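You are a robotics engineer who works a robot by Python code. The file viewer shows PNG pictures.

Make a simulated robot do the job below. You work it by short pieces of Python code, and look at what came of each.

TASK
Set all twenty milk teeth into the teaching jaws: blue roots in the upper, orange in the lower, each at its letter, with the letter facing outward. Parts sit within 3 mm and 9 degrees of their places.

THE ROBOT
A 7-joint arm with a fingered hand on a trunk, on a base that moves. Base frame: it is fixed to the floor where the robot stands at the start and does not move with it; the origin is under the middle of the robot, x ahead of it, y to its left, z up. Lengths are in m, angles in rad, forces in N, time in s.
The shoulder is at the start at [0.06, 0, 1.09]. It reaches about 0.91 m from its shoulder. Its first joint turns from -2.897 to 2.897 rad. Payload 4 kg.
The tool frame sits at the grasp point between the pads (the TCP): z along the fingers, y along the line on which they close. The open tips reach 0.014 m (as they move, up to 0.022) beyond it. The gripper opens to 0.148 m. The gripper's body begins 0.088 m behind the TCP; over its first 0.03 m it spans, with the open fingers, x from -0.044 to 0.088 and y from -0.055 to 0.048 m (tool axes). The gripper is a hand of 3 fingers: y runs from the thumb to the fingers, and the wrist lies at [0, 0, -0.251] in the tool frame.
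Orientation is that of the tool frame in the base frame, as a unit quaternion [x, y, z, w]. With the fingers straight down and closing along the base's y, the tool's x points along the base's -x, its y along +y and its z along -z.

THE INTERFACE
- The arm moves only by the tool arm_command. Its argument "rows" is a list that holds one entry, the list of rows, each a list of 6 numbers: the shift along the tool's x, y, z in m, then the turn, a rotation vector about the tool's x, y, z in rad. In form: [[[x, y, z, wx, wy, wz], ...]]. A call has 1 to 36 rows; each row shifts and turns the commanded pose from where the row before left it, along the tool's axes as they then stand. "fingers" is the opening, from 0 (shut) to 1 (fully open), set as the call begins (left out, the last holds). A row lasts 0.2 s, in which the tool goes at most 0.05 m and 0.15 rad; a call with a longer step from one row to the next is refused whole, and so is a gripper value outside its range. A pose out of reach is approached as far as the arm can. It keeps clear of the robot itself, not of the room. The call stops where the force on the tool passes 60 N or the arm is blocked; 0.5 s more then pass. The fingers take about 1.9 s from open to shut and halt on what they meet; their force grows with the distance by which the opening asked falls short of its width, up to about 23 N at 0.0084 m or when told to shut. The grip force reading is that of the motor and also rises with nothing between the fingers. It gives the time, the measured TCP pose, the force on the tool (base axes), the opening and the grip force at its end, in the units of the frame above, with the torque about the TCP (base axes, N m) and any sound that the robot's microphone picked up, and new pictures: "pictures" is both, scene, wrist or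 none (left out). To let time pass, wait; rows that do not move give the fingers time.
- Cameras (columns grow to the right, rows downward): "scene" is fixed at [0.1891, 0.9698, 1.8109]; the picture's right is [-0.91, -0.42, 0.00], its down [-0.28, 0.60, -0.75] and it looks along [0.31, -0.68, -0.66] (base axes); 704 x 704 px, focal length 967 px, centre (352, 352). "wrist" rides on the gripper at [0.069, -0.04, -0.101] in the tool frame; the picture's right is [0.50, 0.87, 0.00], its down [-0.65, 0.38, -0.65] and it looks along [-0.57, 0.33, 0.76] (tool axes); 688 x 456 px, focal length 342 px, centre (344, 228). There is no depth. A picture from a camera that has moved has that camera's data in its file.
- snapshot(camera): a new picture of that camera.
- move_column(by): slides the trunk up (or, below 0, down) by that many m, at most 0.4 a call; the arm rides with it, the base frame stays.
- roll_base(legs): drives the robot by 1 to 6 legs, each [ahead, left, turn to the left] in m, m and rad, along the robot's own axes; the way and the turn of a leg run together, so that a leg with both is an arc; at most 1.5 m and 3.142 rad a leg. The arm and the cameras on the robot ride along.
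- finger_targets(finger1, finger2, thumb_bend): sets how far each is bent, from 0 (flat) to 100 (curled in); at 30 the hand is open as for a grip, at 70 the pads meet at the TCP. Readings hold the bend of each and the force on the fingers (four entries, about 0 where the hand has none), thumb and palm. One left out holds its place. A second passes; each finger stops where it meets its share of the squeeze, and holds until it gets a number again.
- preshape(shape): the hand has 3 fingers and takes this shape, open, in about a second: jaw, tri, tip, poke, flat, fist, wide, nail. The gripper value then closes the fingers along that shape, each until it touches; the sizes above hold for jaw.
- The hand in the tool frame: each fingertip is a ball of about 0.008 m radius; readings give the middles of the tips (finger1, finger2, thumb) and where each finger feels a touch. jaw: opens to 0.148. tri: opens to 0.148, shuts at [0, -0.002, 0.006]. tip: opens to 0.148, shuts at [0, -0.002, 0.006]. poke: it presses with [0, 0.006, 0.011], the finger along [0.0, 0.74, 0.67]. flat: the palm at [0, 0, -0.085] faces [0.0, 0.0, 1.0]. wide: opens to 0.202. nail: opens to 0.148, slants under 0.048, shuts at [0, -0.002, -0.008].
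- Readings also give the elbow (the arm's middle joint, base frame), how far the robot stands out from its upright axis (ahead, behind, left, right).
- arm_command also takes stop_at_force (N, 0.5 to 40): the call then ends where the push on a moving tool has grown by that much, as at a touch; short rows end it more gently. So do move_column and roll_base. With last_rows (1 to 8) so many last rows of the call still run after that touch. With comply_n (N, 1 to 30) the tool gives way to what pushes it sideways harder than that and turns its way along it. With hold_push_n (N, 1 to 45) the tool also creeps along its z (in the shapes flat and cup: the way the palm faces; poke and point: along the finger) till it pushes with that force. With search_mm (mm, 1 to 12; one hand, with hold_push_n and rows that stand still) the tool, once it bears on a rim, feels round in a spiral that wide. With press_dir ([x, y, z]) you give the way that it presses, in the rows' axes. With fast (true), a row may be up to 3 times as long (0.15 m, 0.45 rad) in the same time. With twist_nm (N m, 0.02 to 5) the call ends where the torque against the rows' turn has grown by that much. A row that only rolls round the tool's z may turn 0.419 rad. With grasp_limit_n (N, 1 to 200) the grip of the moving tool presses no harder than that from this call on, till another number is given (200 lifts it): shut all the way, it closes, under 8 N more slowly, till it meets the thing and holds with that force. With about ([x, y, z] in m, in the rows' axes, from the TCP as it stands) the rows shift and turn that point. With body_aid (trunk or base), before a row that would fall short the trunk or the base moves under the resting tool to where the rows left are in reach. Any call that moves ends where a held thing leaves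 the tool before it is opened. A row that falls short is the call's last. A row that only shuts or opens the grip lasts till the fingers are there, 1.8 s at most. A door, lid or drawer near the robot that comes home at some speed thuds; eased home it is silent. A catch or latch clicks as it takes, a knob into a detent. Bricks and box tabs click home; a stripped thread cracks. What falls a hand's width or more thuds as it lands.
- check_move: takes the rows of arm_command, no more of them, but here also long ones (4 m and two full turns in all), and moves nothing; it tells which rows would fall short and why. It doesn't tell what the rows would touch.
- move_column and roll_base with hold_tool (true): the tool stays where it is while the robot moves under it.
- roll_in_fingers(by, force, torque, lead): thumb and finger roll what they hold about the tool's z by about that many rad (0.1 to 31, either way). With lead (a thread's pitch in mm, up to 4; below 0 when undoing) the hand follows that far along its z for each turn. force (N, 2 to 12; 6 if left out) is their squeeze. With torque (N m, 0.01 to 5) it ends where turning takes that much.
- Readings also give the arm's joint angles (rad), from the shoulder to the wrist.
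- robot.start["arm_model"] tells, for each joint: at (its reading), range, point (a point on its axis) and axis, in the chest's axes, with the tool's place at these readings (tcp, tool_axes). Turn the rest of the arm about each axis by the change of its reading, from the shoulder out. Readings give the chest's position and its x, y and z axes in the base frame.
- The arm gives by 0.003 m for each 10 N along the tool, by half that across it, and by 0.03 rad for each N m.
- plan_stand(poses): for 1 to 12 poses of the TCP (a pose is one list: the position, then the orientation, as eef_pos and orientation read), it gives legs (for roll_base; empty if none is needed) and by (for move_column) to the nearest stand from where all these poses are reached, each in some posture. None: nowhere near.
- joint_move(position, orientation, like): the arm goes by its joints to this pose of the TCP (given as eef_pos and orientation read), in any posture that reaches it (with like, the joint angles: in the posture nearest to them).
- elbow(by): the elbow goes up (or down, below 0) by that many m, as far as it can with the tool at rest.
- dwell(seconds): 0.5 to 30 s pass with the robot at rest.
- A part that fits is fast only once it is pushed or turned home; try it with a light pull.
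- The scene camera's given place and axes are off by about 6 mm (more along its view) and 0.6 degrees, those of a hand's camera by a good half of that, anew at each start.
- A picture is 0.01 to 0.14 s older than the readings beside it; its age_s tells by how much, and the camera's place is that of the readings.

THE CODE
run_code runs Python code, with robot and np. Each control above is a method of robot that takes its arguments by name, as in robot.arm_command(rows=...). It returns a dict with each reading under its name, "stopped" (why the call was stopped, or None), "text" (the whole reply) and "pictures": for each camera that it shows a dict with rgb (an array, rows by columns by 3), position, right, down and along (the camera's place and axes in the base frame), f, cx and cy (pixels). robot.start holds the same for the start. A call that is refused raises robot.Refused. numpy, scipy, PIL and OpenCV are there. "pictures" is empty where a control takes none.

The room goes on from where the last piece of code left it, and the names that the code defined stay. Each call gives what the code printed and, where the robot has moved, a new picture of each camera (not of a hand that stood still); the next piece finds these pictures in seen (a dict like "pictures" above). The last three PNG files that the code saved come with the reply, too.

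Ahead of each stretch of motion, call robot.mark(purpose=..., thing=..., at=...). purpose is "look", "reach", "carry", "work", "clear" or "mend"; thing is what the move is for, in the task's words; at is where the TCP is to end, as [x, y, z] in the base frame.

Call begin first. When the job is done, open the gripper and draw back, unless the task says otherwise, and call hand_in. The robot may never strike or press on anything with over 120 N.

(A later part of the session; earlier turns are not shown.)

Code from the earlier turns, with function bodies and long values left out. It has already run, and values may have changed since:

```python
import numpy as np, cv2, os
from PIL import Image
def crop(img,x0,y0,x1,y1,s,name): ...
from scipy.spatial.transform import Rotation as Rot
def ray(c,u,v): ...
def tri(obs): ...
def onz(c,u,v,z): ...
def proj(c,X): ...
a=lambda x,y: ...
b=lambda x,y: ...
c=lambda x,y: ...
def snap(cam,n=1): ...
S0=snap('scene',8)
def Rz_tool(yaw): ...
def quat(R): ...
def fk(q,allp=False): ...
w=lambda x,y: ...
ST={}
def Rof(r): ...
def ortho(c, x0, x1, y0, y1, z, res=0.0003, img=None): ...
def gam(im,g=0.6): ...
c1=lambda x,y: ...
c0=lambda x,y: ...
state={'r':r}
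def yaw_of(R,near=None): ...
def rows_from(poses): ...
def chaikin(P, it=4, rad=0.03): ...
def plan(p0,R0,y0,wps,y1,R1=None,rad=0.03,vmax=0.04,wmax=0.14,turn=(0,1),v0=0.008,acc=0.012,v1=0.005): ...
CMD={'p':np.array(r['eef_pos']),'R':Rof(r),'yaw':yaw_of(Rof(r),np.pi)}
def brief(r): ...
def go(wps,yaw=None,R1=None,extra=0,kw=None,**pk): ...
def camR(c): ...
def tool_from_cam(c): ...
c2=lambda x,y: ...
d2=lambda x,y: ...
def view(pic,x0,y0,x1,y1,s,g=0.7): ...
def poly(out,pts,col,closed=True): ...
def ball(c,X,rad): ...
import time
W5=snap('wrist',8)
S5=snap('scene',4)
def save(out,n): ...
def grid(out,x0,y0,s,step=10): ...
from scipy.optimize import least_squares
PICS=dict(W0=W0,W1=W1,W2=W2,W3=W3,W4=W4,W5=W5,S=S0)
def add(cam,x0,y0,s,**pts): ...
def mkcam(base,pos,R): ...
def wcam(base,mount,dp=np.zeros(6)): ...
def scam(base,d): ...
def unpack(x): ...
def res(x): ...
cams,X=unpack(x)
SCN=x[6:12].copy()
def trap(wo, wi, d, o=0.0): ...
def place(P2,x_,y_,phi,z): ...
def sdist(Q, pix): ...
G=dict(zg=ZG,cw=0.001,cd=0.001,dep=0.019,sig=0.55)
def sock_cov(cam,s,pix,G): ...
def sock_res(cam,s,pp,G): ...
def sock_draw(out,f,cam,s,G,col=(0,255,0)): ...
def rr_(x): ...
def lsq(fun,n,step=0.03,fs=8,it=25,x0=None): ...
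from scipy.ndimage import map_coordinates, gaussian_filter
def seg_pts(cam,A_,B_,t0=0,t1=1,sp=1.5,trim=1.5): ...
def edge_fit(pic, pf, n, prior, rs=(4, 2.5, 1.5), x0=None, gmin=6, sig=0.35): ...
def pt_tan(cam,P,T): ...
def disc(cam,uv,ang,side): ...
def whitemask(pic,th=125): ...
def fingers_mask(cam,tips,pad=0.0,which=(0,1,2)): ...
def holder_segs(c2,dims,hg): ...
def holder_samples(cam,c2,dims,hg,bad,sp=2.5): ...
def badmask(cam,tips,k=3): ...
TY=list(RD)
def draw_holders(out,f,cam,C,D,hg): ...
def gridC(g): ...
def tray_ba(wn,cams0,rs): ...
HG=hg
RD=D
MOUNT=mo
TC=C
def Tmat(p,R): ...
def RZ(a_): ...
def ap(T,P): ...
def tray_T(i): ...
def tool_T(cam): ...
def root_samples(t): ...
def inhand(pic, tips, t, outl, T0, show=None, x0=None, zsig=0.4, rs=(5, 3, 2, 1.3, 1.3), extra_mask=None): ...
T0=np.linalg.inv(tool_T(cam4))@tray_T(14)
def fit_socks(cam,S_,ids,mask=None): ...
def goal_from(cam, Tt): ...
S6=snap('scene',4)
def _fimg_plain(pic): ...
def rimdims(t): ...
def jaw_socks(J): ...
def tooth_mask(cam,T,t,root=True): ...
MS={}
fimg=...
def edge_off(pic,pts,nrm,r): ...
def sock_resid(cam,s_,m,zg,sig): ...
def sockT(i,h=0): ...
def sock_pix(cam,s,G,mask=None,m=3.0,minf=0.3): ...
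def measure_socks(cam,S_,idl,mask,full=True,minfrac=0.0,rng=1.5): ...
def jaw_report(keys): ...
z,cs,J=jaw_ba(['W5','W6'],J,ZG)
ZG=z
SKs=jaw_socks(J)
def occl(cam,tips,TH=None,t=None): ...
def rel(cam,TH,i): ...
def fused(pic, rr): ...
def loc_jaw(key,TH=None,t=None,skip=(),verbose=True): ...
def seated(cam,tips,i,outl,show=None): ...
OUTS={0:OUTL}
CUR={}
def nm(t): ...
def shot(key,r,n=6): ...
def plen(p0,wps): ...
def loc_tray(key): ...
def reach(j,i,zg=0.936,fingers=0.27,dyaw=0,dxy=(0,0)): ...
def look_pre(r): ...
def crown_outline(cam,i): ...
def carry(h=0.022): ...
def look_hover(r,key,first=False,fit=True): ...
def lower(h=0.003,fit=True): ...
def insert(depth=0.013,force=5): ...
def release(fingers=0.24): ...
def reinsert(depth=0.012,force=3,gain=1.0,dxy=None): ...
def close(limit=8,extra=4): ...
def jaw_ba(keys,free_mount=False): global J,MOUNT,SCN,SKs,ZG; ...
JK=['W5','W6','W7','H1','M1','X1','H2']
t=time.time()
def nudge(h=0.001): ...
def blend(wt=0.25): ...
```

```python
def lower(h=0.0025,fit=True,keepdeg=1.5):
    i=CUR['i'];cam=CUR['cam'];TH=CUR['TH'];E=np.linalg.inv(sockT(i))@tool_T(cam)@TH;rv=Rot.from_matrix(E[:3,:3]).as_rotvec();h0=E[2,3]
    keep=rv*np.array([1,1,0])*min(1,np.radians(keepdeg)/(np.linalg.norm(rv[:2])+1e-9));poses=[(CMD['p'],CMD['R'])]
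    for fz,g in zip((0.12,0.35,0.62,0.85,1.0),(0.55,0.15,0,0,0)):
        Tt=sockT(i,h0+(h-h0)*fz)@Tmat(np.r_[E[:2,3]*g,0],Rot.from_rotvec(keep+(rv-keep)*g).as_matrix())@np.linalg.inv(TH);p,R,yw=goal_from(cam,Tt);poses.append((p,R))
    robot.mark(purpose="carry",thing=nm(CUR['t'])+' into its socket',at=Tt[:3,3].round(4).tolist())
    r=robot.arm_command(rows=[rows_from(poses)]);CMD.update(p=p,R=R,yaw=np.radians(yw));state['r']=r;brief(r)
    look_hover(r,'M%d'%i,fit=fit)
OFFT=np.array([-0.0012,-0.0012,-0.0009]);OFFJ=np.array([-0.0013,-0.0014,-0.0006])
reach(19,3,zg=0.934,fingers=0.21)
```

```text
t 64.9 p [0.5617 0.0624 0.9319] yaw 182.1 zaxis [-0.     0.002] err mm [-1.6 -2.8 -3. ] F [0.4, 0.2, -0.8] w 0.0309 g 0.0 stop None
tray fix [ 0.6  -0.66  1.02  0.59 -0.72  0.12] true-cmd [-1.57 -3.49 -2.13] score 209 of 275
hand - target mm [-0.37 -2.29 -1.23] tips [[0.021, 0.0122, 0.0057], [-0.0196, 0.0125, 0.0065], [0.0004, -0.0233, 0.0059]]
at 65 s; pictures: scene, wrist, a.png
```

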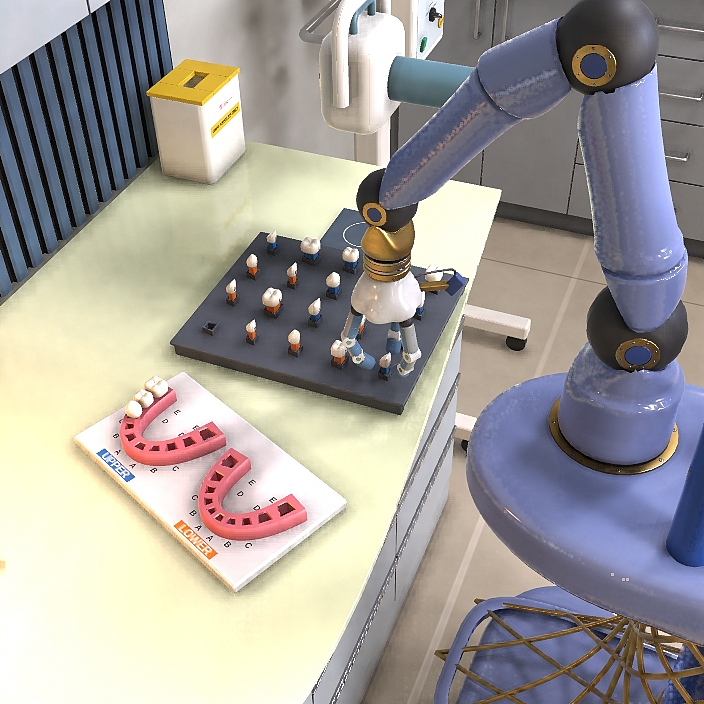

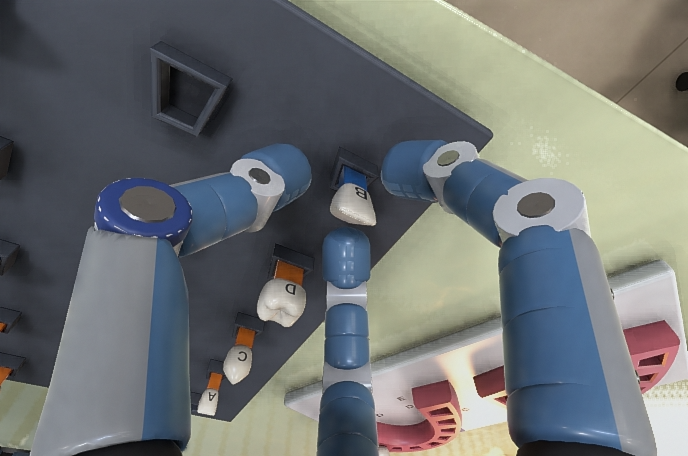

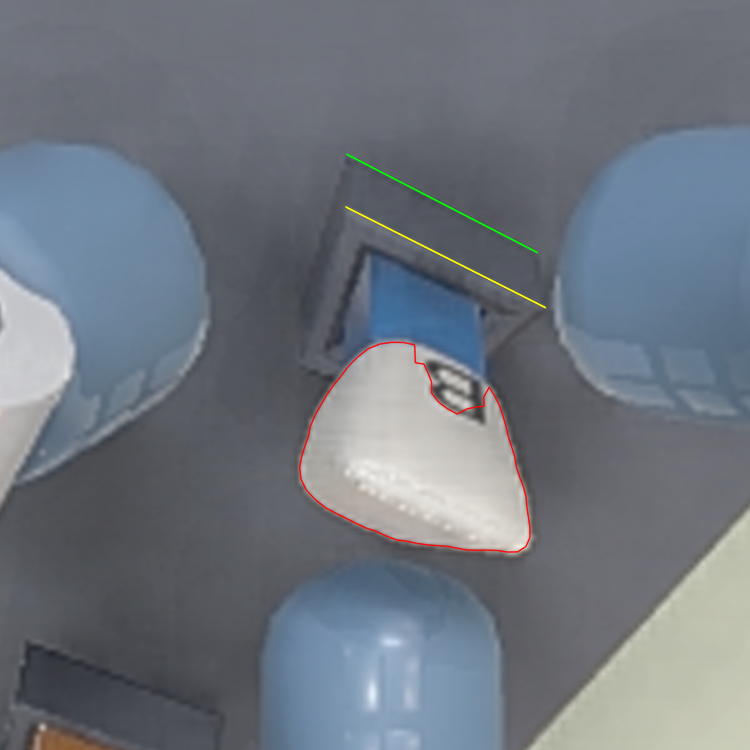

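```python
OFFT=np.zeros(3);OFFJ=np.zeros(3)
def sync(cam): CMD['p']=cam['tp'].copy()
_lp=look_pre;_lh=look_hover
def look_pre(r): _lp(r);sync(CUR['camP'])
def look_hover(r,key,first=False,fit=True): _lh(r,key,first,fit);sync(CUR['cam'])
sync(CUR['camP'])
if close(): carry()
```

```text
t 66.2 p [0.5609 0.0657 0.9349] yaw 182.1 zaxis [0.002 0.002] err mm [-0.9  1.4  0.9] F [0.7, 0.5, 0.5] w 0.0111 g 7.8 stop None
 forces [7.7, 7.6, 0.0, 0.0, 7.0, 0.1] tips [[0.0106, 0.0057, 0.0057], [-0.0111, 0.0054, 0.0061], [-0.0004, -0.0131, 0.0057]] touch [[0.0067, 0.0042, 0.0062], [-0.0058, 0.0049, 0.0066], [0.0, -0.0082, 0.0049]]
t 72.1 p [0.8292 0.2948 0.9653] yaw 24.7 zaxis [-0.0015 -0.0024] err mm [2.6 2.1 0.1] F [0.5, -0.4, 0.4] w 0.0116 g 7.7 stop None
in hand: shift mm [-0.57 -0.13  0.06] turn deg [1.3 2.4 4.2] score 62 of 77 root at [-2.01 -0.74 32.01]
jaw fix [-0.16  0.27  0.34  0.11  0.4   1.1 ] true-cmd [1.71 2.13 0.56] 3(0.1,0.0) 4(-0.1,-0.0) 5(-0.1,-0.0) 12(-0.0,0.0) 13(0.1,0.0)
root in socket frame mm [ 0.72  1.65 22.65] deg [1.4 2.6 4. ]
at 72 s; pictures: scene, wrist, a.png
```

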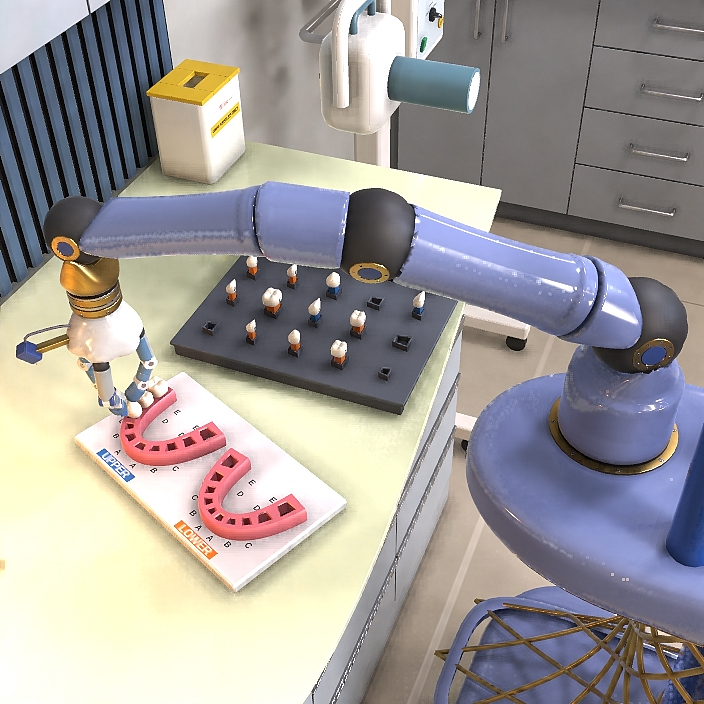

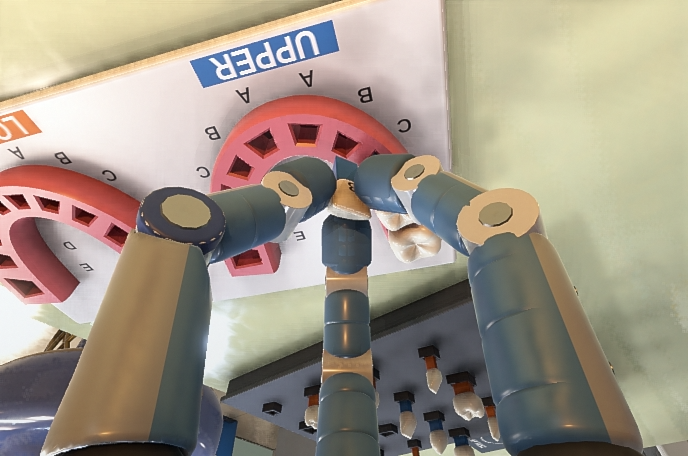

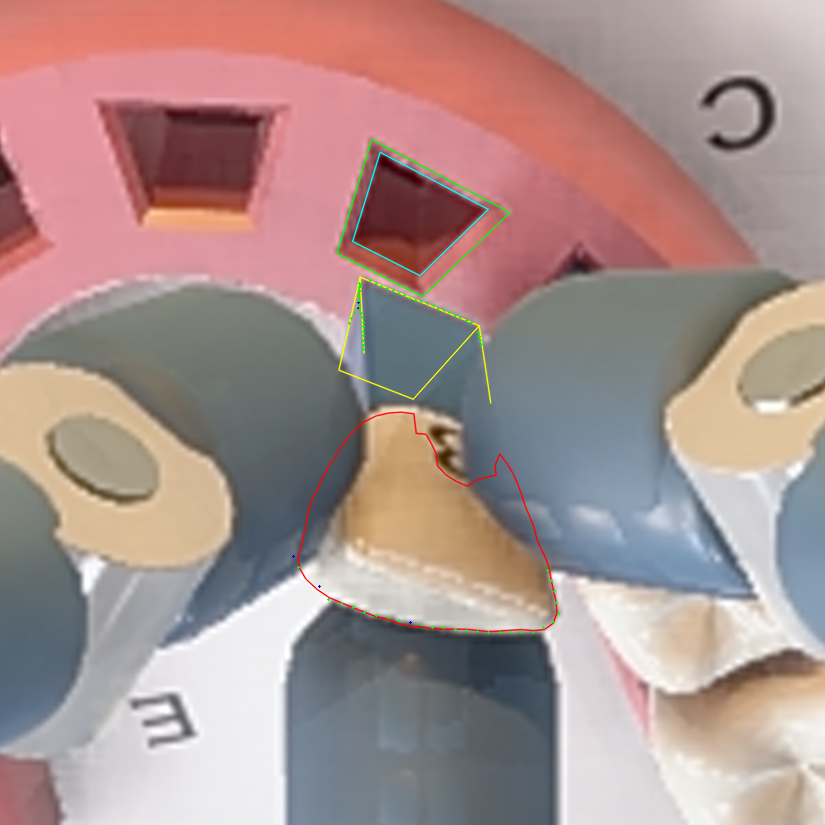

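```python
_fm=fingers_mask
def tight_mask(cam,tips):
    return _fm(cam,tips,-0.0013,(0,2))
def inhand(pic,tips,t,outl,T0,show=None,x0=None,zsig=0.5,rs=(5,3,2,1.3,1.3),mpad=-0.0012):
    cam=wcam(pic,MOUNT);TT=tool_T(cam);Pc,Tc,okc=outl;Pr,Tr,tag,V=root_samples(t);piv=np.array([0,0,0.027])
    def TX(x):
        R=Rot.from_rotvec(np.radians(x[3:6])).as_matrix();return T0@Tmat(piv-R@piv+x[:3]*1e-3,R)
    fm=_fm(cam,tips,mpad,(0,2))
    def run(x):
        for r_ in rs:
            T=TT@TX(x);uc=proj(cam,ap(T,Pc));ur=proj(cam,ap(T,Pr));cp=ap(np.linalg.inv(T),cam['position']);vis=[]
            for k in range(4):
                e=V[(k+1)%4]-V[k];n_=np.array([e[1],-e[0],0]);v=cp-V[k];vis.append(n_@v/np.linalg.norm(n_)/np.linalg.norm(v)>0.05)
            vv=np.array(vis+[vis[k] or vis[k-1] for k in range(4)])[tag];hull=cv2.convexHull(uc.astype(np.float32))
            dc=np.array([cv2.pointPolygonTest(hull,(float(u[0]),float(u[1])),True) for u in ur])
            c0_=proj(cam,ap(T,V[0]));near=(np.linalg.norm(ur-c0_,axis=1)<5)&(tag!=0)
            kr=vv&(dc<-2)&~fm[ur[:,1].astype(int),ur[:,0].astype(int)]&~near;kc=okc&~fm[uc[:,1].astype(int),uc[:,0].astype(int)]
            P=np.vstack([Pc[kc],Pr[kr]]);Tn=np.vstack([Tc[kc],Tr[kr]])
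            def pf(x):
                T=TT@TX(x);return pt_tan(cam,ap(T,P),Tn@T[:3,:3].T)
            x,tg,e=edge_fit(pic,pf,6,lambda x:np.r_[x[:2]/1.2,x[2]/zsig,x[3:5]/5,x[5]/8],rs=(r_,),x0=x,gmin=8)
        return np.sum(np.exp(-0.5*(e/0.4)**2)),x,tg,e,len(P)
    starts=[x0] if x0 is not None else [np.zeros(6)]+[np.array(q,float) for q in [(0,0,0,4,0,0),(0,0,0,-4,0,0),(0,0,0,0,4,0),(0,0,0,0,-4,0),(0,0,0,0,0,7),(0,0,0,0,0,-7)]]
    sc_,x,tg,e,n=max((run(s_) for s_ in starts),key=lambda q:q[0]);T=TX(x)
    print('in hand: shift mm',x[:3].round(2),'turn deg',x[3:].round(1),'score %.0f of %d'%(sc_,n),'root at',(T[:3,3]*1e3).round(2))
    if show is not None:
        out,f=show;W_=TT@T;poly(out,f(proj(cam,ap(W_,V))),(255,255,0))
        for k in range(2): poly(out,f(proj(cam,ap(W_,np.array([V[k],V[k]+[0,0,0.016]])))),(255,255,0),False)
        poly(out,f(proj(cam,ap(W_,Pc))),(255,0,0))
        for q,ee in zip(tg,e): cv2.circle(out,tuple(f(q).astype(int)),1,(0,255,0) if abs(ee)<0.6 else (0,0,255),-1)
    return T,x
pic,rr=ST['H3'];o=view(pic,315,145,385,230,10,0.7);o0=view(pic,315,145,385,230,10,0.7)
CUR['TH'],CUR['x']=inhand(pic,rr['fingertips'],'UB',CUR['outl'],CUR['T0'],o,zsig=0.8);inhand(pic,rr['fingertips'],'UB',CUR['outl'],CUR['T0'],zsig=0.2);save(np.hstack([o0[0],o[0]]),'a.png')
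```

```text
in hand: shift mm [-0.37 -0.07  0.23] turn deg [1.1 2.5 4.2] score 74 of 99 root at [-1.92 -0.74 31.83]
in hand: shift mm [-0.51 -0.17  0.02] turn deg [1.2 2.4 4.2] score 74 of 99 root at [-2.02 -0.68 32.05]
at 72 s; pictures: a.png
```

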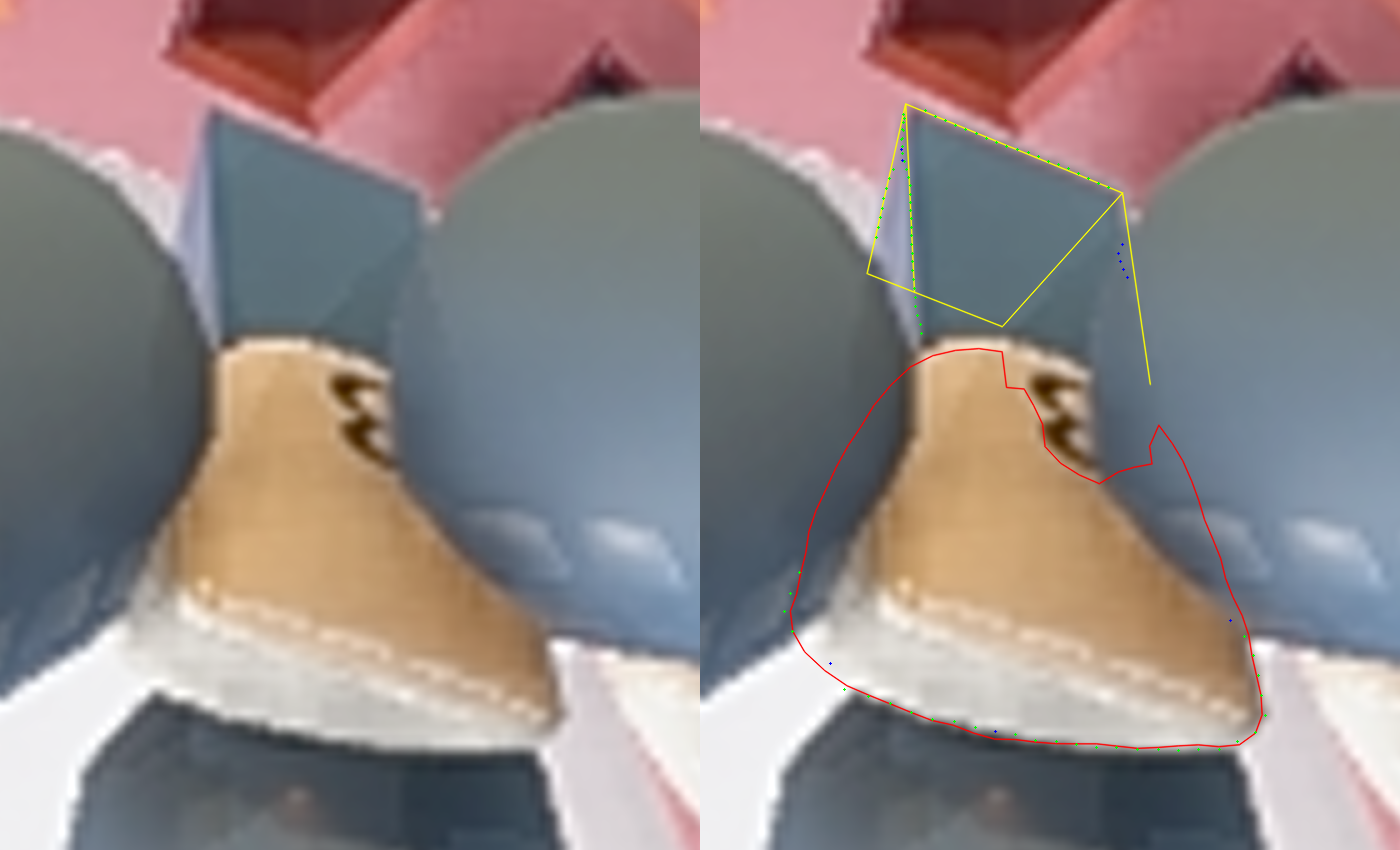

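```python
outs=[]
TH5,_=inhand(W5,ST['W5'][1]['fingertips'],'UE',OUTS[0],T0,x0=np.zeros(6))
V=np.c_[trap(*RD['UE']),np.zeros(4)]
for k,Sx,box in (('W5',S5,(135,345,170,372)),('W6',S6,(139,374,174,401))):
    o=view(Sx,*box,20,1.0);T=tool_T(cams[k])@TH5
    poly(o[0],o[1](proj(cams['S'],ap(T,V))),(255,255,0))
    for q in V[2:]: poly(o[0],o[1](proj(cams['S'],ap(T,np.array([q,q+[0,0,0.012]])))),(255,255,0),False)
    if k=='W6': sock_draw(*o,cams['S'],SKs[0],G)
    outs.append(o[0])
save(np.hstack(outs),'a.png')
cam=cams['P3'];o=view(PICS['P3'],140,35,240,145,10,0.45)
for z_,col in ((0,(255,0,0)),): 
    poly(o[0],o[1](proj(cam,place(trap(*RD['UE'],0.0006),*TC[14],HG['phi'],HG['z']+z_))),col)
V8=o[1](proj(cam,holder_segs(TC[14],RD['UE'],HG)));poly(o[0],V8[4:],(255,255,0));save(o[0],'b.png')
```

```text
in hand: shift mm [-1.39  0.58 -0.37] turn deg [-0.9  0.6  0.1] score 141 of 186 root at [-1.16 -0.71 29.74]
at 72 s; pictures: a.png, b.png
```

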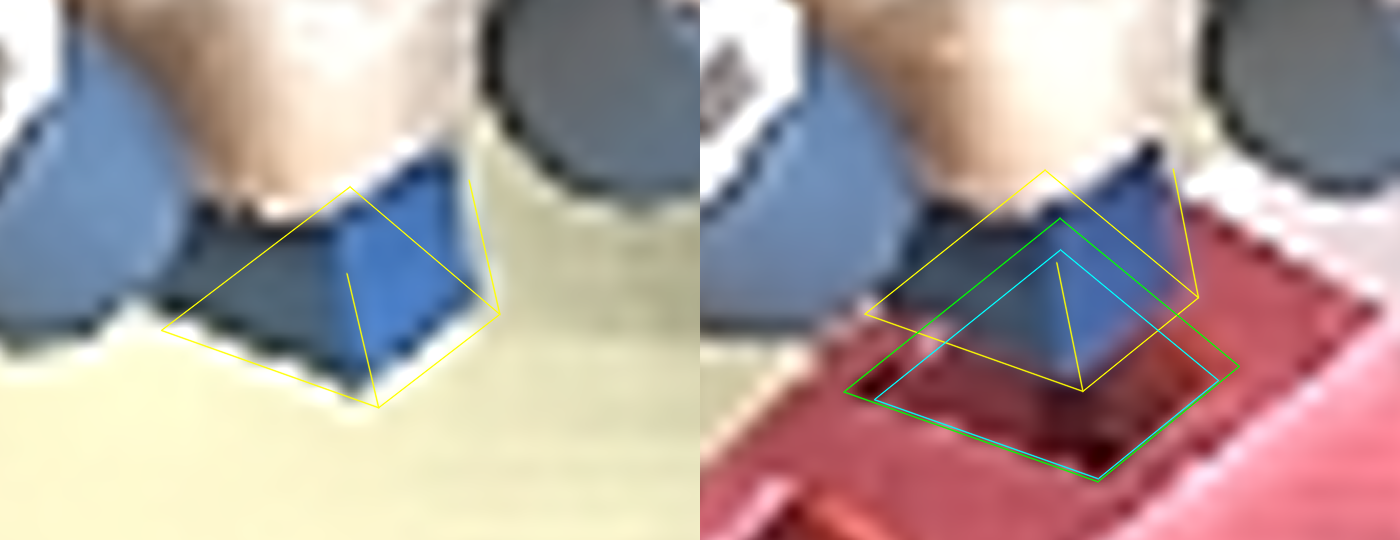

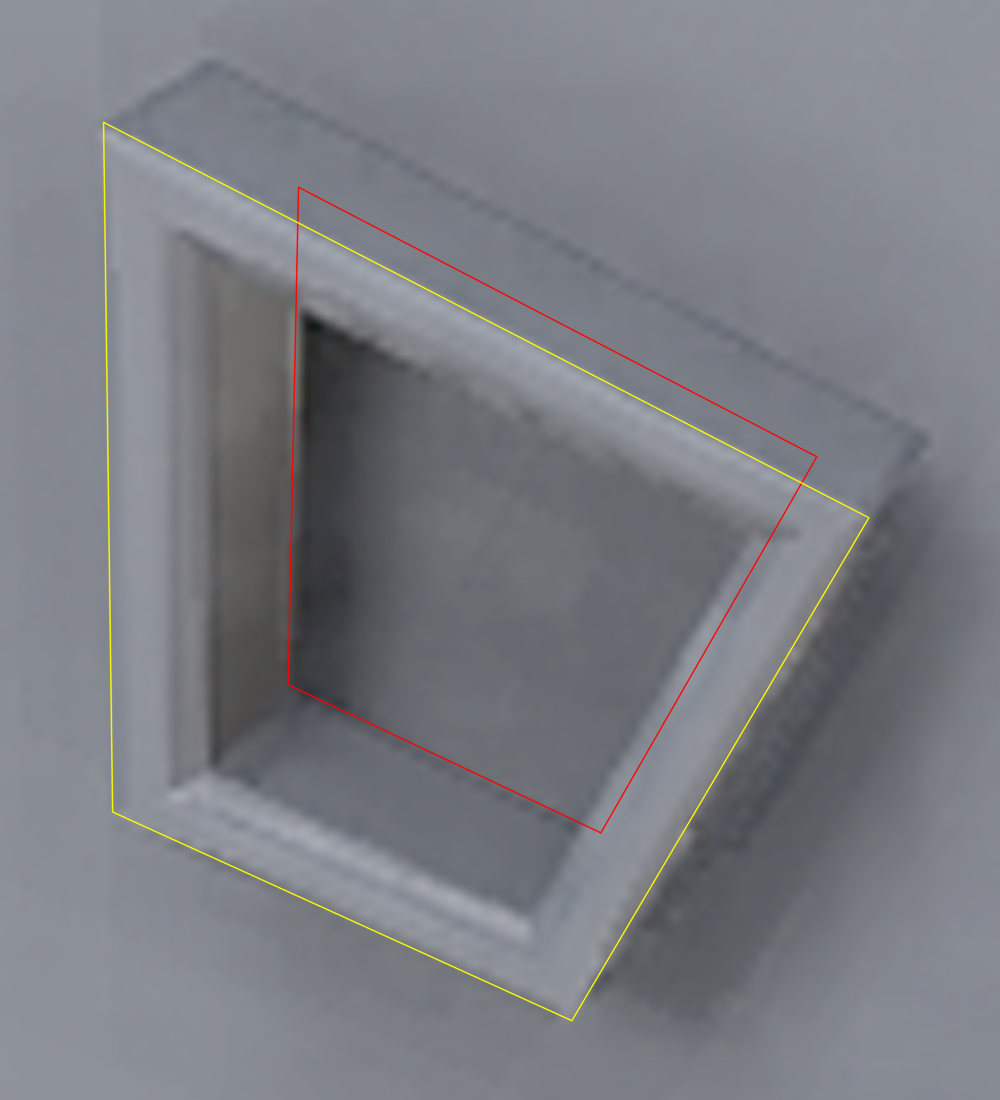

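```python
AIM=np.array([-0.00015,-0.0001])
def rel(cam,TH,i):
    E=np.linalg.inv(sockT(i))@tool_T(cam)@TH;E[:2,3]-=AIM;print('root off aim mm',(E[:3,3]*1e3).round(2),'deg',np.degrees(Rot.from_matrix(E[:3,:3]).as_rotvec()).round(1));return E
CUR['TH'],CUR['x']=inhand(pic,rr['fingertips'],'UB',CUR['outl'],CUR['T0'],x0=CUR['x'],rs=(1.5,1.3))
lower()
```

```text
in hand: shift mm [-0.45 -0.13  0.11] turn deg [1.2 2.5 4.2] score 74 of 99 root at [-1.98 -0.71 31.95]
t 73.5 p [0.8281 0.2927 0.9465] yaw 20.7 zaxis [ 0.0227 -0.0019] err mm [ 0.6 -0.3  0.9] F [0.3, 0.5, -0.1] w 0.0122 g 7.7 stop None
in hand: shift mm [-0.17 -0.18  0.46] turn deg [1.5 1.5 3.5] score 77 of 99 root at [-1.26 -0.81 31.62]
jaw fix [ 0.36  0.15 -0.01  0.08  0.01 -0.17] true-cmd [ 0.21 -0.85  0.57] 3(-0.2,0.2) 4(-0.1,-0.1) 9(0.8,-0.0) 12(-0.1,-0.0) 13(0.0,-0.0)
root off aim mm [ 0.09 -0.76  3.07] deg [0.6 1.2 0.1]
at 74 s; pictures: scene, wrist, a.png
```

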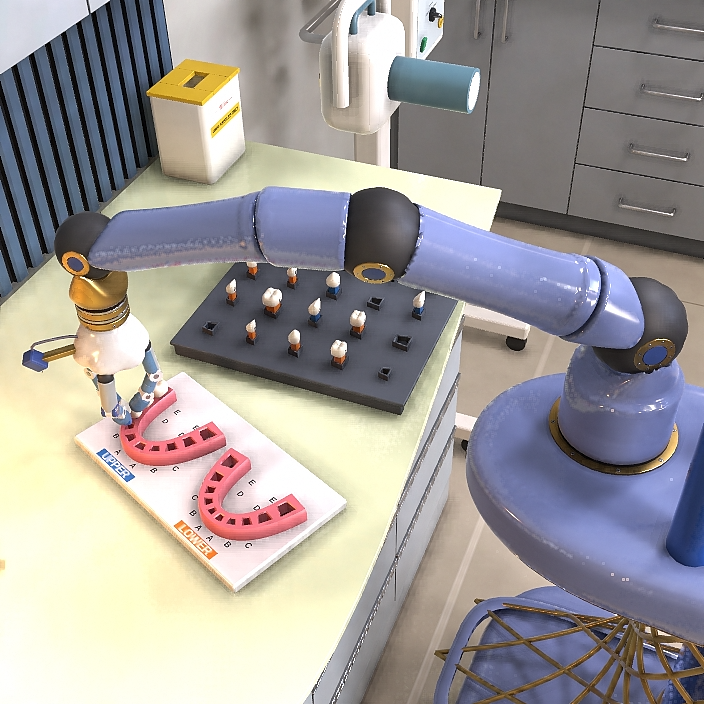

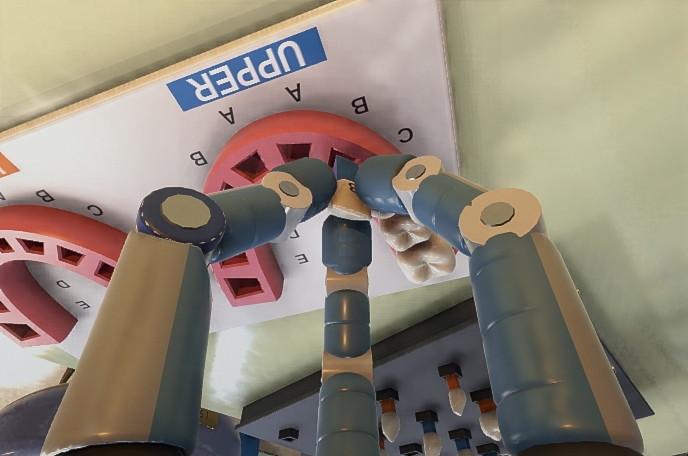

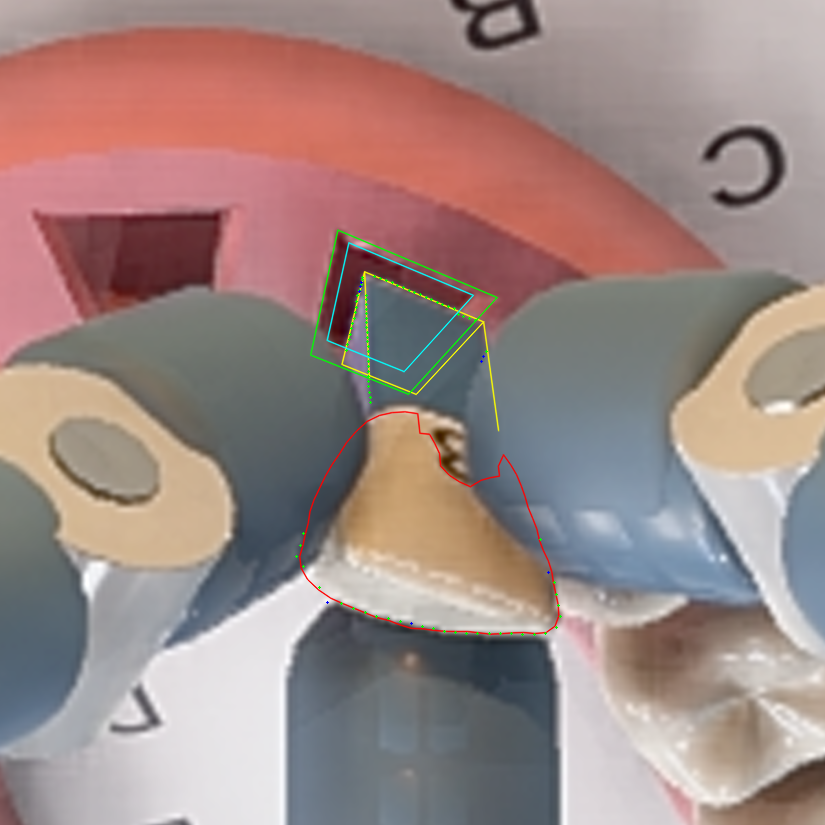

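```python
blend(0.4)
if insert(0.008,force=9): release(0.19)
```

```text
root off aim mm [ 0.38 -0.73  3.21] deg [0.6 1.2 0.1]
t 74.9 p [0.8271 0.2925 0.9356] yaw 20.7 zaxis [ 0.0227 -0.0019] err mm [ 0.  -0.1  0.7] F [-0.2, 0.2, -0.5] w 0.0122 g 7.7 stop None
 forces [8.1, 7.7, 0.1, 0.0, 5.6, 0.0]
t 76.1 p [0.8271 0.2925 0.9356] yaw 20.6 zaxis [ 0.0227 -0.002 ] err mm [ 0.  -0.1  0.7] F [0.5, -0.5, 0.0] w 0.0282 g 0.1 stop None
jaw fix [-0.33  0.09 -0.11 -0.58 -0.36 -0.52] true-cmd [-0.78 -0.61  0.05] 8(0.8,0.1) 9(-0.1,0.1) 12(0.0,-0.1)
seated 3: root depth mm 20.5 xy [-0.  0.] deg [-0.2 -0.1 -1.1] score 35 of 50
at 76 s; pictures: scene, wrist, a.png
```

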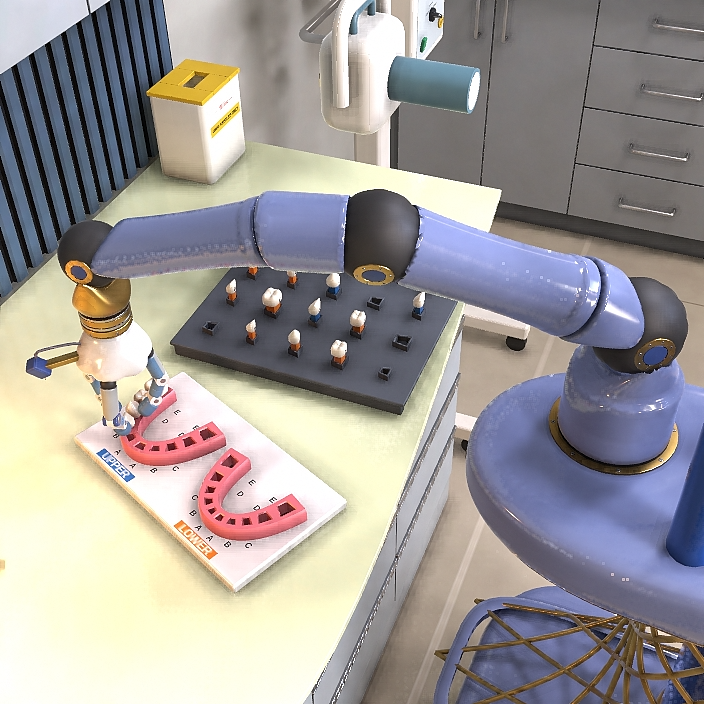

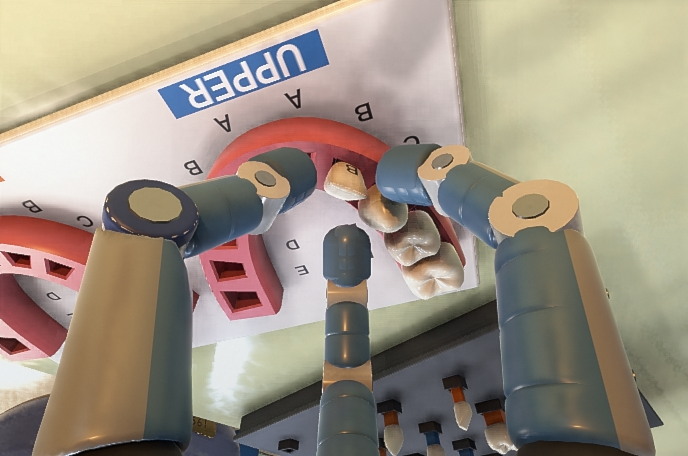

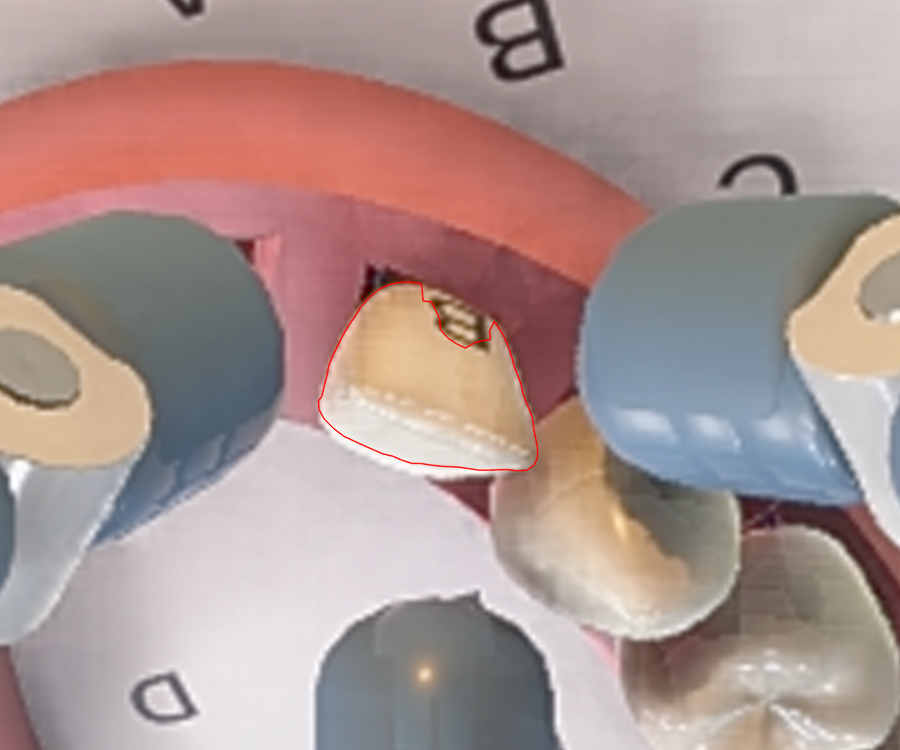

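```python
import shutil
def fetch(j,i,zg,fingers,dyaw=0):
    reach(j,i,zg=zg,fingers=fingers,dyaw=dyaw);shutil.move('a.png','pre.png')
    im=Image.open('pre.png').crop((150,50,650,650));im.save('pre.png')
    if np.linalg.norm(CUR['camP']['tp']-CUR['tgt'])>0.0045: print('too far off');return
    if close(): carry()
_rel_=release
def release(fingers=0.2):
    d=_rel_(fingers);CMD['p']=0.5*(cams['R%d'%CUR['i']]['tp']+CMD['p']);return d
fetch(12,4,0.9345,0.22)
```

```text
t 81.6 p [0.6987 0.0017 0.9351] yaw 182.1 zaxis [ 0.    -0.002] err mm [-2.   2.3  0.6] F [0.3, -0.2, 0.2] w 0.0312 g 0.1 stop None
tray fix [ 0.65 -0.64  0.49  0.24 -0.61  2.05] true-cmd [-0.7   1.36 -0.05] score 282 of 382
hand - target mm [-0.7   1.36 -0.05] tips [[0.0203, 0.0121, 0.0059], [-0.0212, 0.0116, 0.0065], [0.0002, -0.0236, 0.0065]]
t 82.8 p [ 0.6999 -0.0002  0.9333] yaw 182.1 zaxis [ 0.    -0.002] err mm [-0.5  0.1 -1.2] F [-0.1, 0.5, -0.3] w 0.0124 g 7.9 stop None
 forces [5.3, 5.5, 0.0, 0.0, 5.2, 0.1] tips [[0.0117, 0.0069, 0.0064], [-0.0134, 0.0065, 0.0054], [-0.0004, -0.0124, 0.0049]] touch [[0.0065, 0.006, 0.0055], [-0.0072, 0.007, 0.0047], [-0.0001, -0.0062, 0.0049]]
t 87.9 p [0.8143 0.3061 0.9672] yaw 52.1 zaxis [0.0036 0.0018] err mm [-0.1 -2.6  1.6] F [0.3, 0.0, 0.1] w 0.0123 g 8.2 stop None
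in hand: shift mm [-0.9  -2.52  0.64] turn deg [ 2.4  2.  -6.9] score 61 of 115 root at [-2.13  1.13 31.87]
jaw fix [-0.24  0.33 -0.59 -0.71 -0.49 -0.66] true-cmd [-0.42 -1.96  1.28] 4(0.1,-0.0) 5(-0.0,-0.0) 6(-0.1,0.0) 7(-0.2,0.0) 10(-0.3,-0.1) 11(-0.1,-0.1) 12(0.5,0.1)
root off aim mm [-3.38 -2.23 23.96] deg [ 2.2  1.9 -6.8]
at 88 s; pictures: scene, wrist, pre.png, a.png
```

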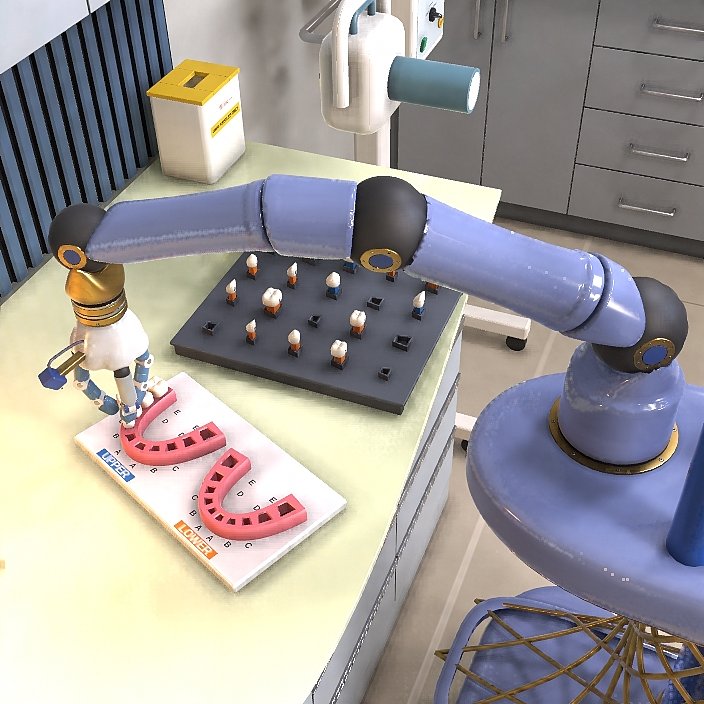

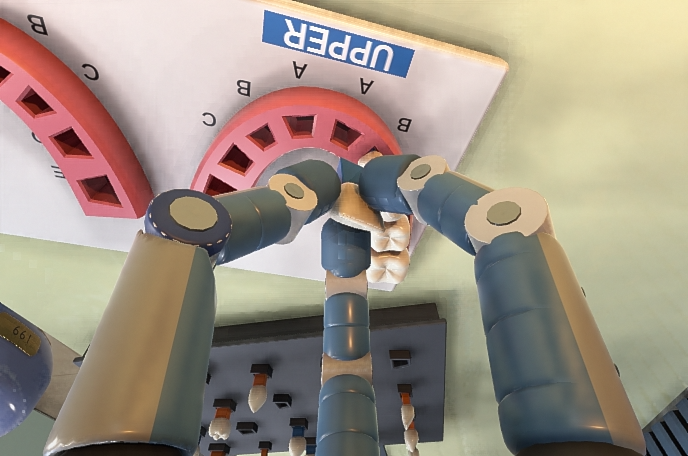

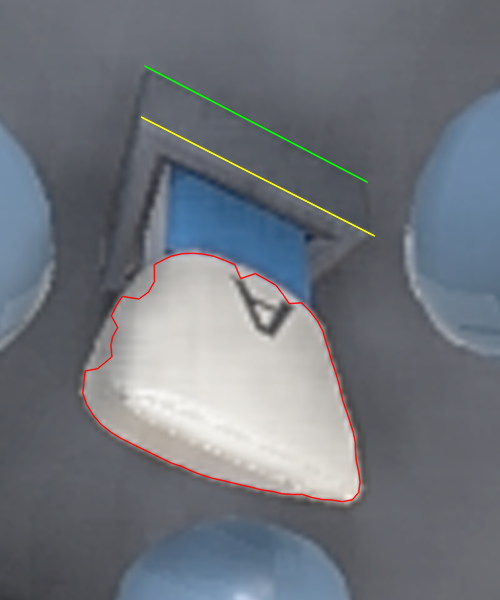

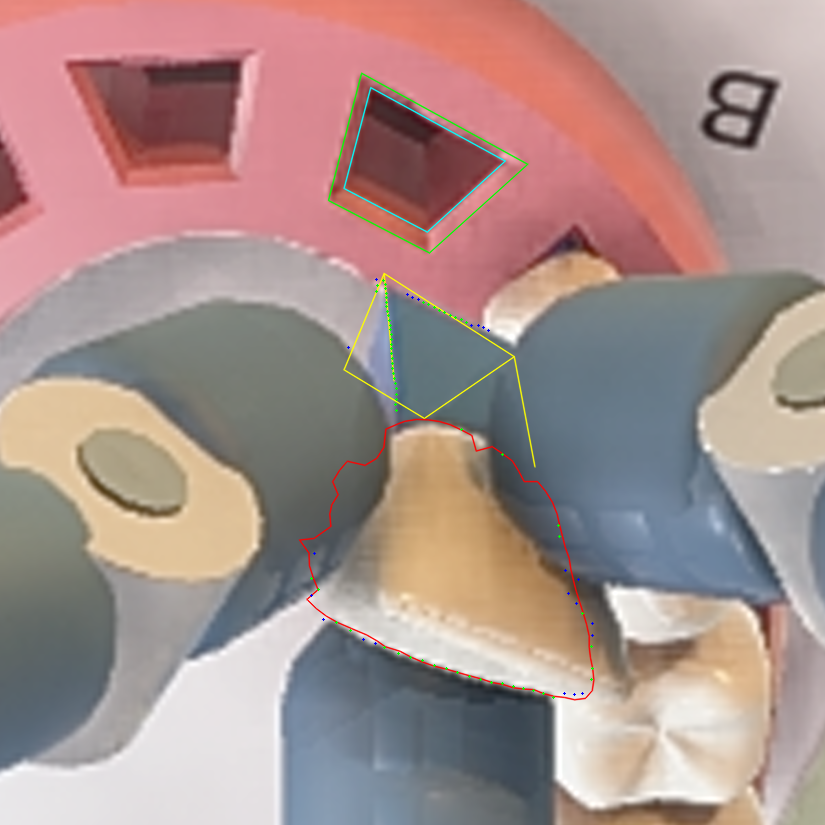

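```python
print(state['r']['finger forces'],state['r']['fingertips'],state['r'].get('touch'))
import io,contextlib,itertools
def inhand_wide(pic,tips,t,outl,T0,show=None,zsig=1.0,mpad=-0.0012,top=8,xs=None):
    # coarse chamfer-like search over shifts and turns, then edge fits from the best starts
    cam=wcam(pic,MOUNT);TT=tool_T(cam);Pc,Tc,okc=outl;Pr,Tr,tag,V=root_samples(t);piv=np.array([0,0,0.027]);fm=_fm(cam,tips,mpad,(0,2))
    I=fimg(pic);gx=cv2.Sobel(gaussian_filter(I,(0.7,0.7,0)),cv2.CV_64F,1,0)/8;gy=cv2.Sobel(gaussian_filter(I,(0.7,0.7,0)),cv2.CV_64F,0,1)/8
    kr=(tag==0)|((tag==4)&(Pr[:,2]<0.014)&(Pr[:,2]>0.003));P=np.vstack([Pc[okc],Pr[kr]]);Tn=np.vstack([Tc[okc],Tr[kr]]);rng=np.random.default_rng(0);C_=[]
    def TX(x):
        R=Rot.from_rotvec(np.radians(x[3:6])).as_matrix();return T0@Tmat(piv-R@piv+x[:3]*1e-3,R)
    def score(x):
        T=TT@TX(x);uv,tg=pt_tan(cam,ap(T,P),Tn@T[:3,:3].T);ij=uv.astype(int);g=np.linalg.norm(gx[ij[:,1],ij[:,0]]*tg[:,1:]-gy[ij[:,1],ij[:,0]]*tg[:,:1],axis=1)
        m=fm[ij[:,1],ij[:,0]];return np.sum(np.where(m,0.35,np.minimum(g,18)/18))
    sd=np.array([1.2,2.0,0.7,5,4,6]);X=rng.normal(size=(2500,6))*sd+[0,-1,0,0,0,0];S_=np.array([score(x) for x in X])
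    for it in range(3):
        o=np.argsort(-S_)[:40];X2=np.repeat(X[o],25,0)+rng.normal(size=(1000,6))*sd*0.25/(it+1);X=np.vstack([X[o],X2]);S_=np.array([score(x) for x in X])
    o=np.argsort(-S_);st=[]
    for k in o:
        if all(np.linalg.norm((X[k]-q)/sd)>0.6 for q in st): st.append(X[k])
        if len(st)>=top: break
    R_=[]
    for x0 in st:
        b_=io.StringIO()
        with contextlib.redirect_stdout(b_): T,x=inhand(pic,tips,t,outl,T0,x0=x0,zsig=zsig,rs=(2,1.5,1.2),mpad=mpad)
        R_.append((float(b_.getvalue().split('score ')[1].split()[0]),x,b_.getvalue()))
    R_.sort(key=lambda q:-q[0])
    for q in R_[1:3]: print('  alt',q[2].strip())
    return inhand(pic,tips,t,outl,T0,show,x0=R_[0][1],zsig=zsig,rs=(1.2,),mpad=mpad)
pic,rr=ST['H4'];o=view(pic,315,145,395,240,9,0.7);o0=view(pic,315,145,395,240,9,0.7)
t=time.time();CUR['TH'],CUR['x']=inhand_wide(pic,rr['fingertips'],'UA',CUR['outl'],CUR['T0'],o);print(time.time()-t);save(np.hstack([o0[0],o[0]]),'a.png')
SS=snap('scene',6);out,f=view(SS,90,370,170,450,10,1.0);save(out,'c.png')
```

```text
[7.6, 7.8, 0.0, 0.0, 5.1, 0.0] [[0.012, 0.0065, 0.005], [-0.013, 0.0078, 0.0047], [-0.0002, -0.0113, 0.0053]] [[0.0057, 0.0073, 0.0051], [-0.008, 0.0066, 0.0047], [-0.0006, -0.0055, 0.0045]]
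  alt in hand: shift mm [-1.05 -3.42  0.65] turn deg [1.5 1.4 0. ] score 77 of 114 root at [-2.04  2.47 31.88]
  alt in hand: shift mm [-0.96 -3.3   0.7 ] turn deg [ 2.3  1.6 -1.9] score 72 of 113 root at [-2.04  1.95 31.81]
in hand: shift mm [-1.04 -3.42  0.65] turn deg [1.5 1.4 0. ] score 77 of 114 root at [-2.04  2.47 31.88]
1.691335916519165
at 88 s; pictures: a.png, c.png
```

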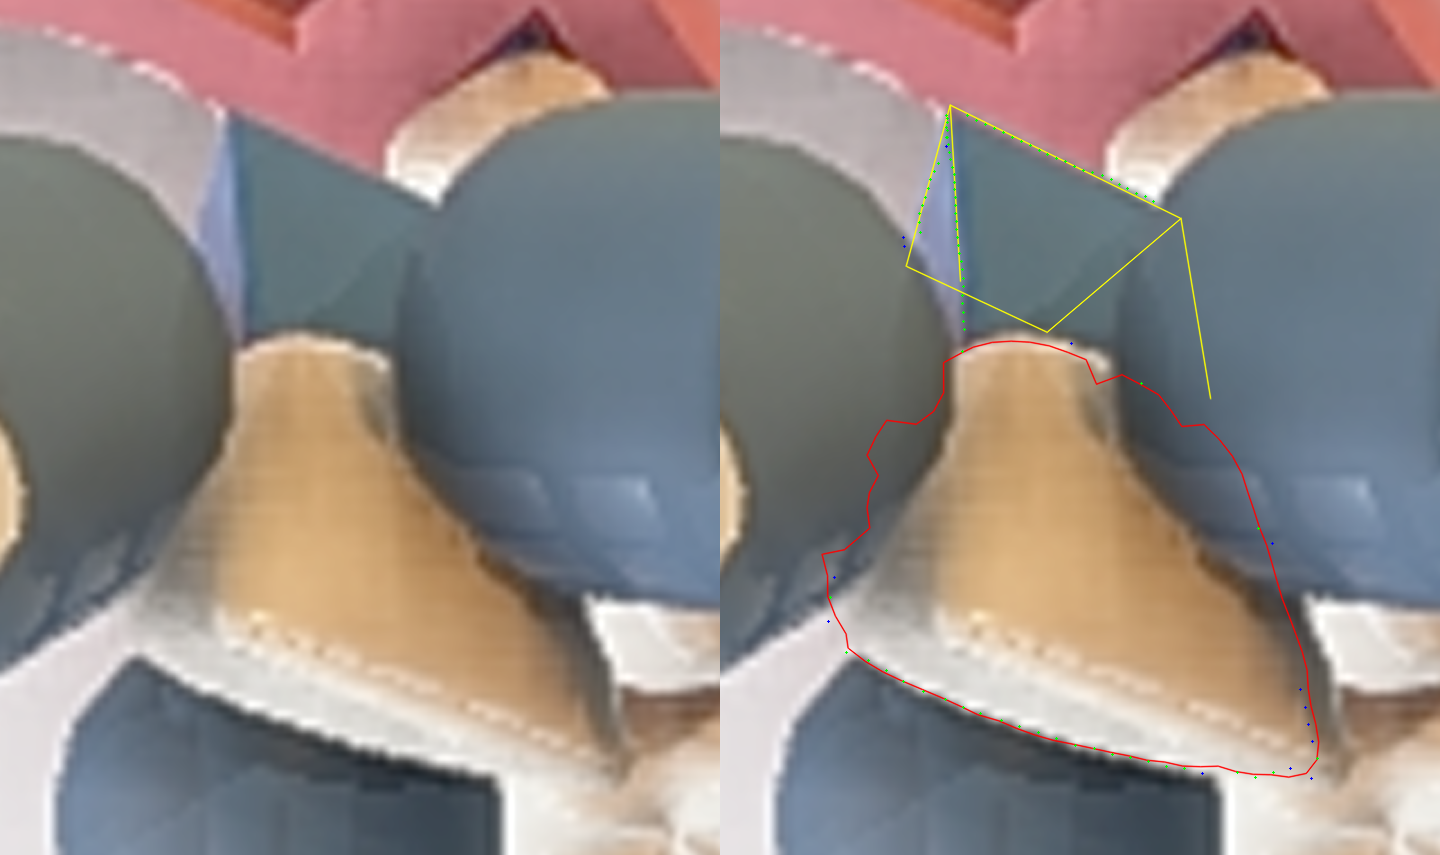

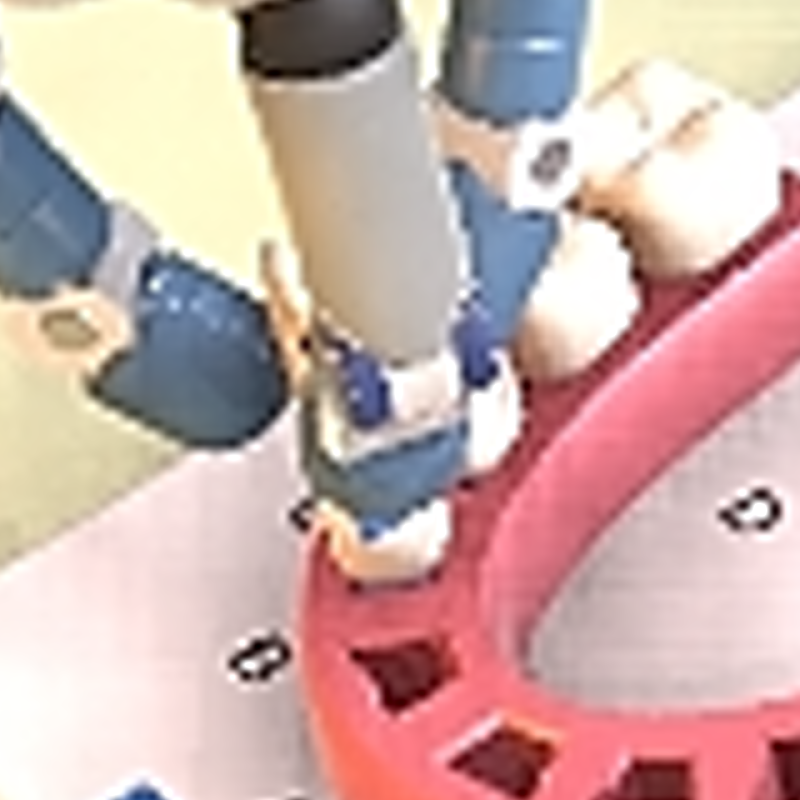

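```python
CUR['TH'],CUR['x']=inhand(pic,rr['fingertips'],'UA',CUR['outl'],CUR['T0'],x0=CUR['x'],rs=(1.5,1.2),zsig=0.5)
def look_hover(r,key,first=False,fit=True):
    i,t=CUR['i'],CUR['t'];pic=shot(key,r);o=view(pic,285,115,415,250,6,0.7)
    if first: CUR['TH'],CUR['x']=inhand_wide(pic,r['fingertips'],t,CUR['outl'],CUR['T0'],o,zsig=0.5)
    elif fit: CUR['TH2'],_=inhand(pic,r['fingertips'],t,CUR['outl'],CUR['T0'],o,x0=CUR['x'],zsig=0.5,rs=(1.5,1.2))
    cam=CUR['cam']=loc_jaw(key,CUR['TH'],t);CUR['E']=rel(cam,CUR['TH'],i);sock_draw(*o,cam,SKs[i],G);save(o[0],'a.png');sync(cam)
JK+=['M2','H3','M3','H4'];jaw_ba(JK);CUR['cam']=cams['H4'];sync(CUR['cam'])
lower()
```

```text
in hand: shift mm [-1.31 -3.59  0.28] turn deg [1.7 1.2 0.1] score 78 of 114 root at [-2.22  2.57 32.25]
zg 0.9112 beta 68.61 cam mean [ 0.    0.   -0.   -0.05  0.1  -0.02] sd [0.39 0.25 0.4  0.19 0.42 0.59] mount [0. 0. 0. 0. 0. 0.] socket change mm [ 0.05 -0.1 ] 0.22
t 89.2 p [0.8138 0.3142 0.9444] yaw 51.7 zaxis [0.0009 0.0027] err mm [ 0.7  2.4 -1.6] F [-0.4, -0.8, 0.0] w 0.0123 g 7.8 stop None
in hand: shift mm [-1.29 -3.53  0.32] turn deg [ 2.   1.5 -0.9] score 79 of 112 root at [-2.31  2.36 32.2 ]
jaw fix [-0.66  0.45  0.79  0.15  0.78 -0.21] true-cmd [ 0.35  1.68 -1.19] 10(-0.1,-0.1) 11(0.0,0.1)
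root off aim mm [1.53 0.93 1.32] deg [ 1.3  1.1 -0.3]
at 89 s; pictures: scene, wrist, a.png
```

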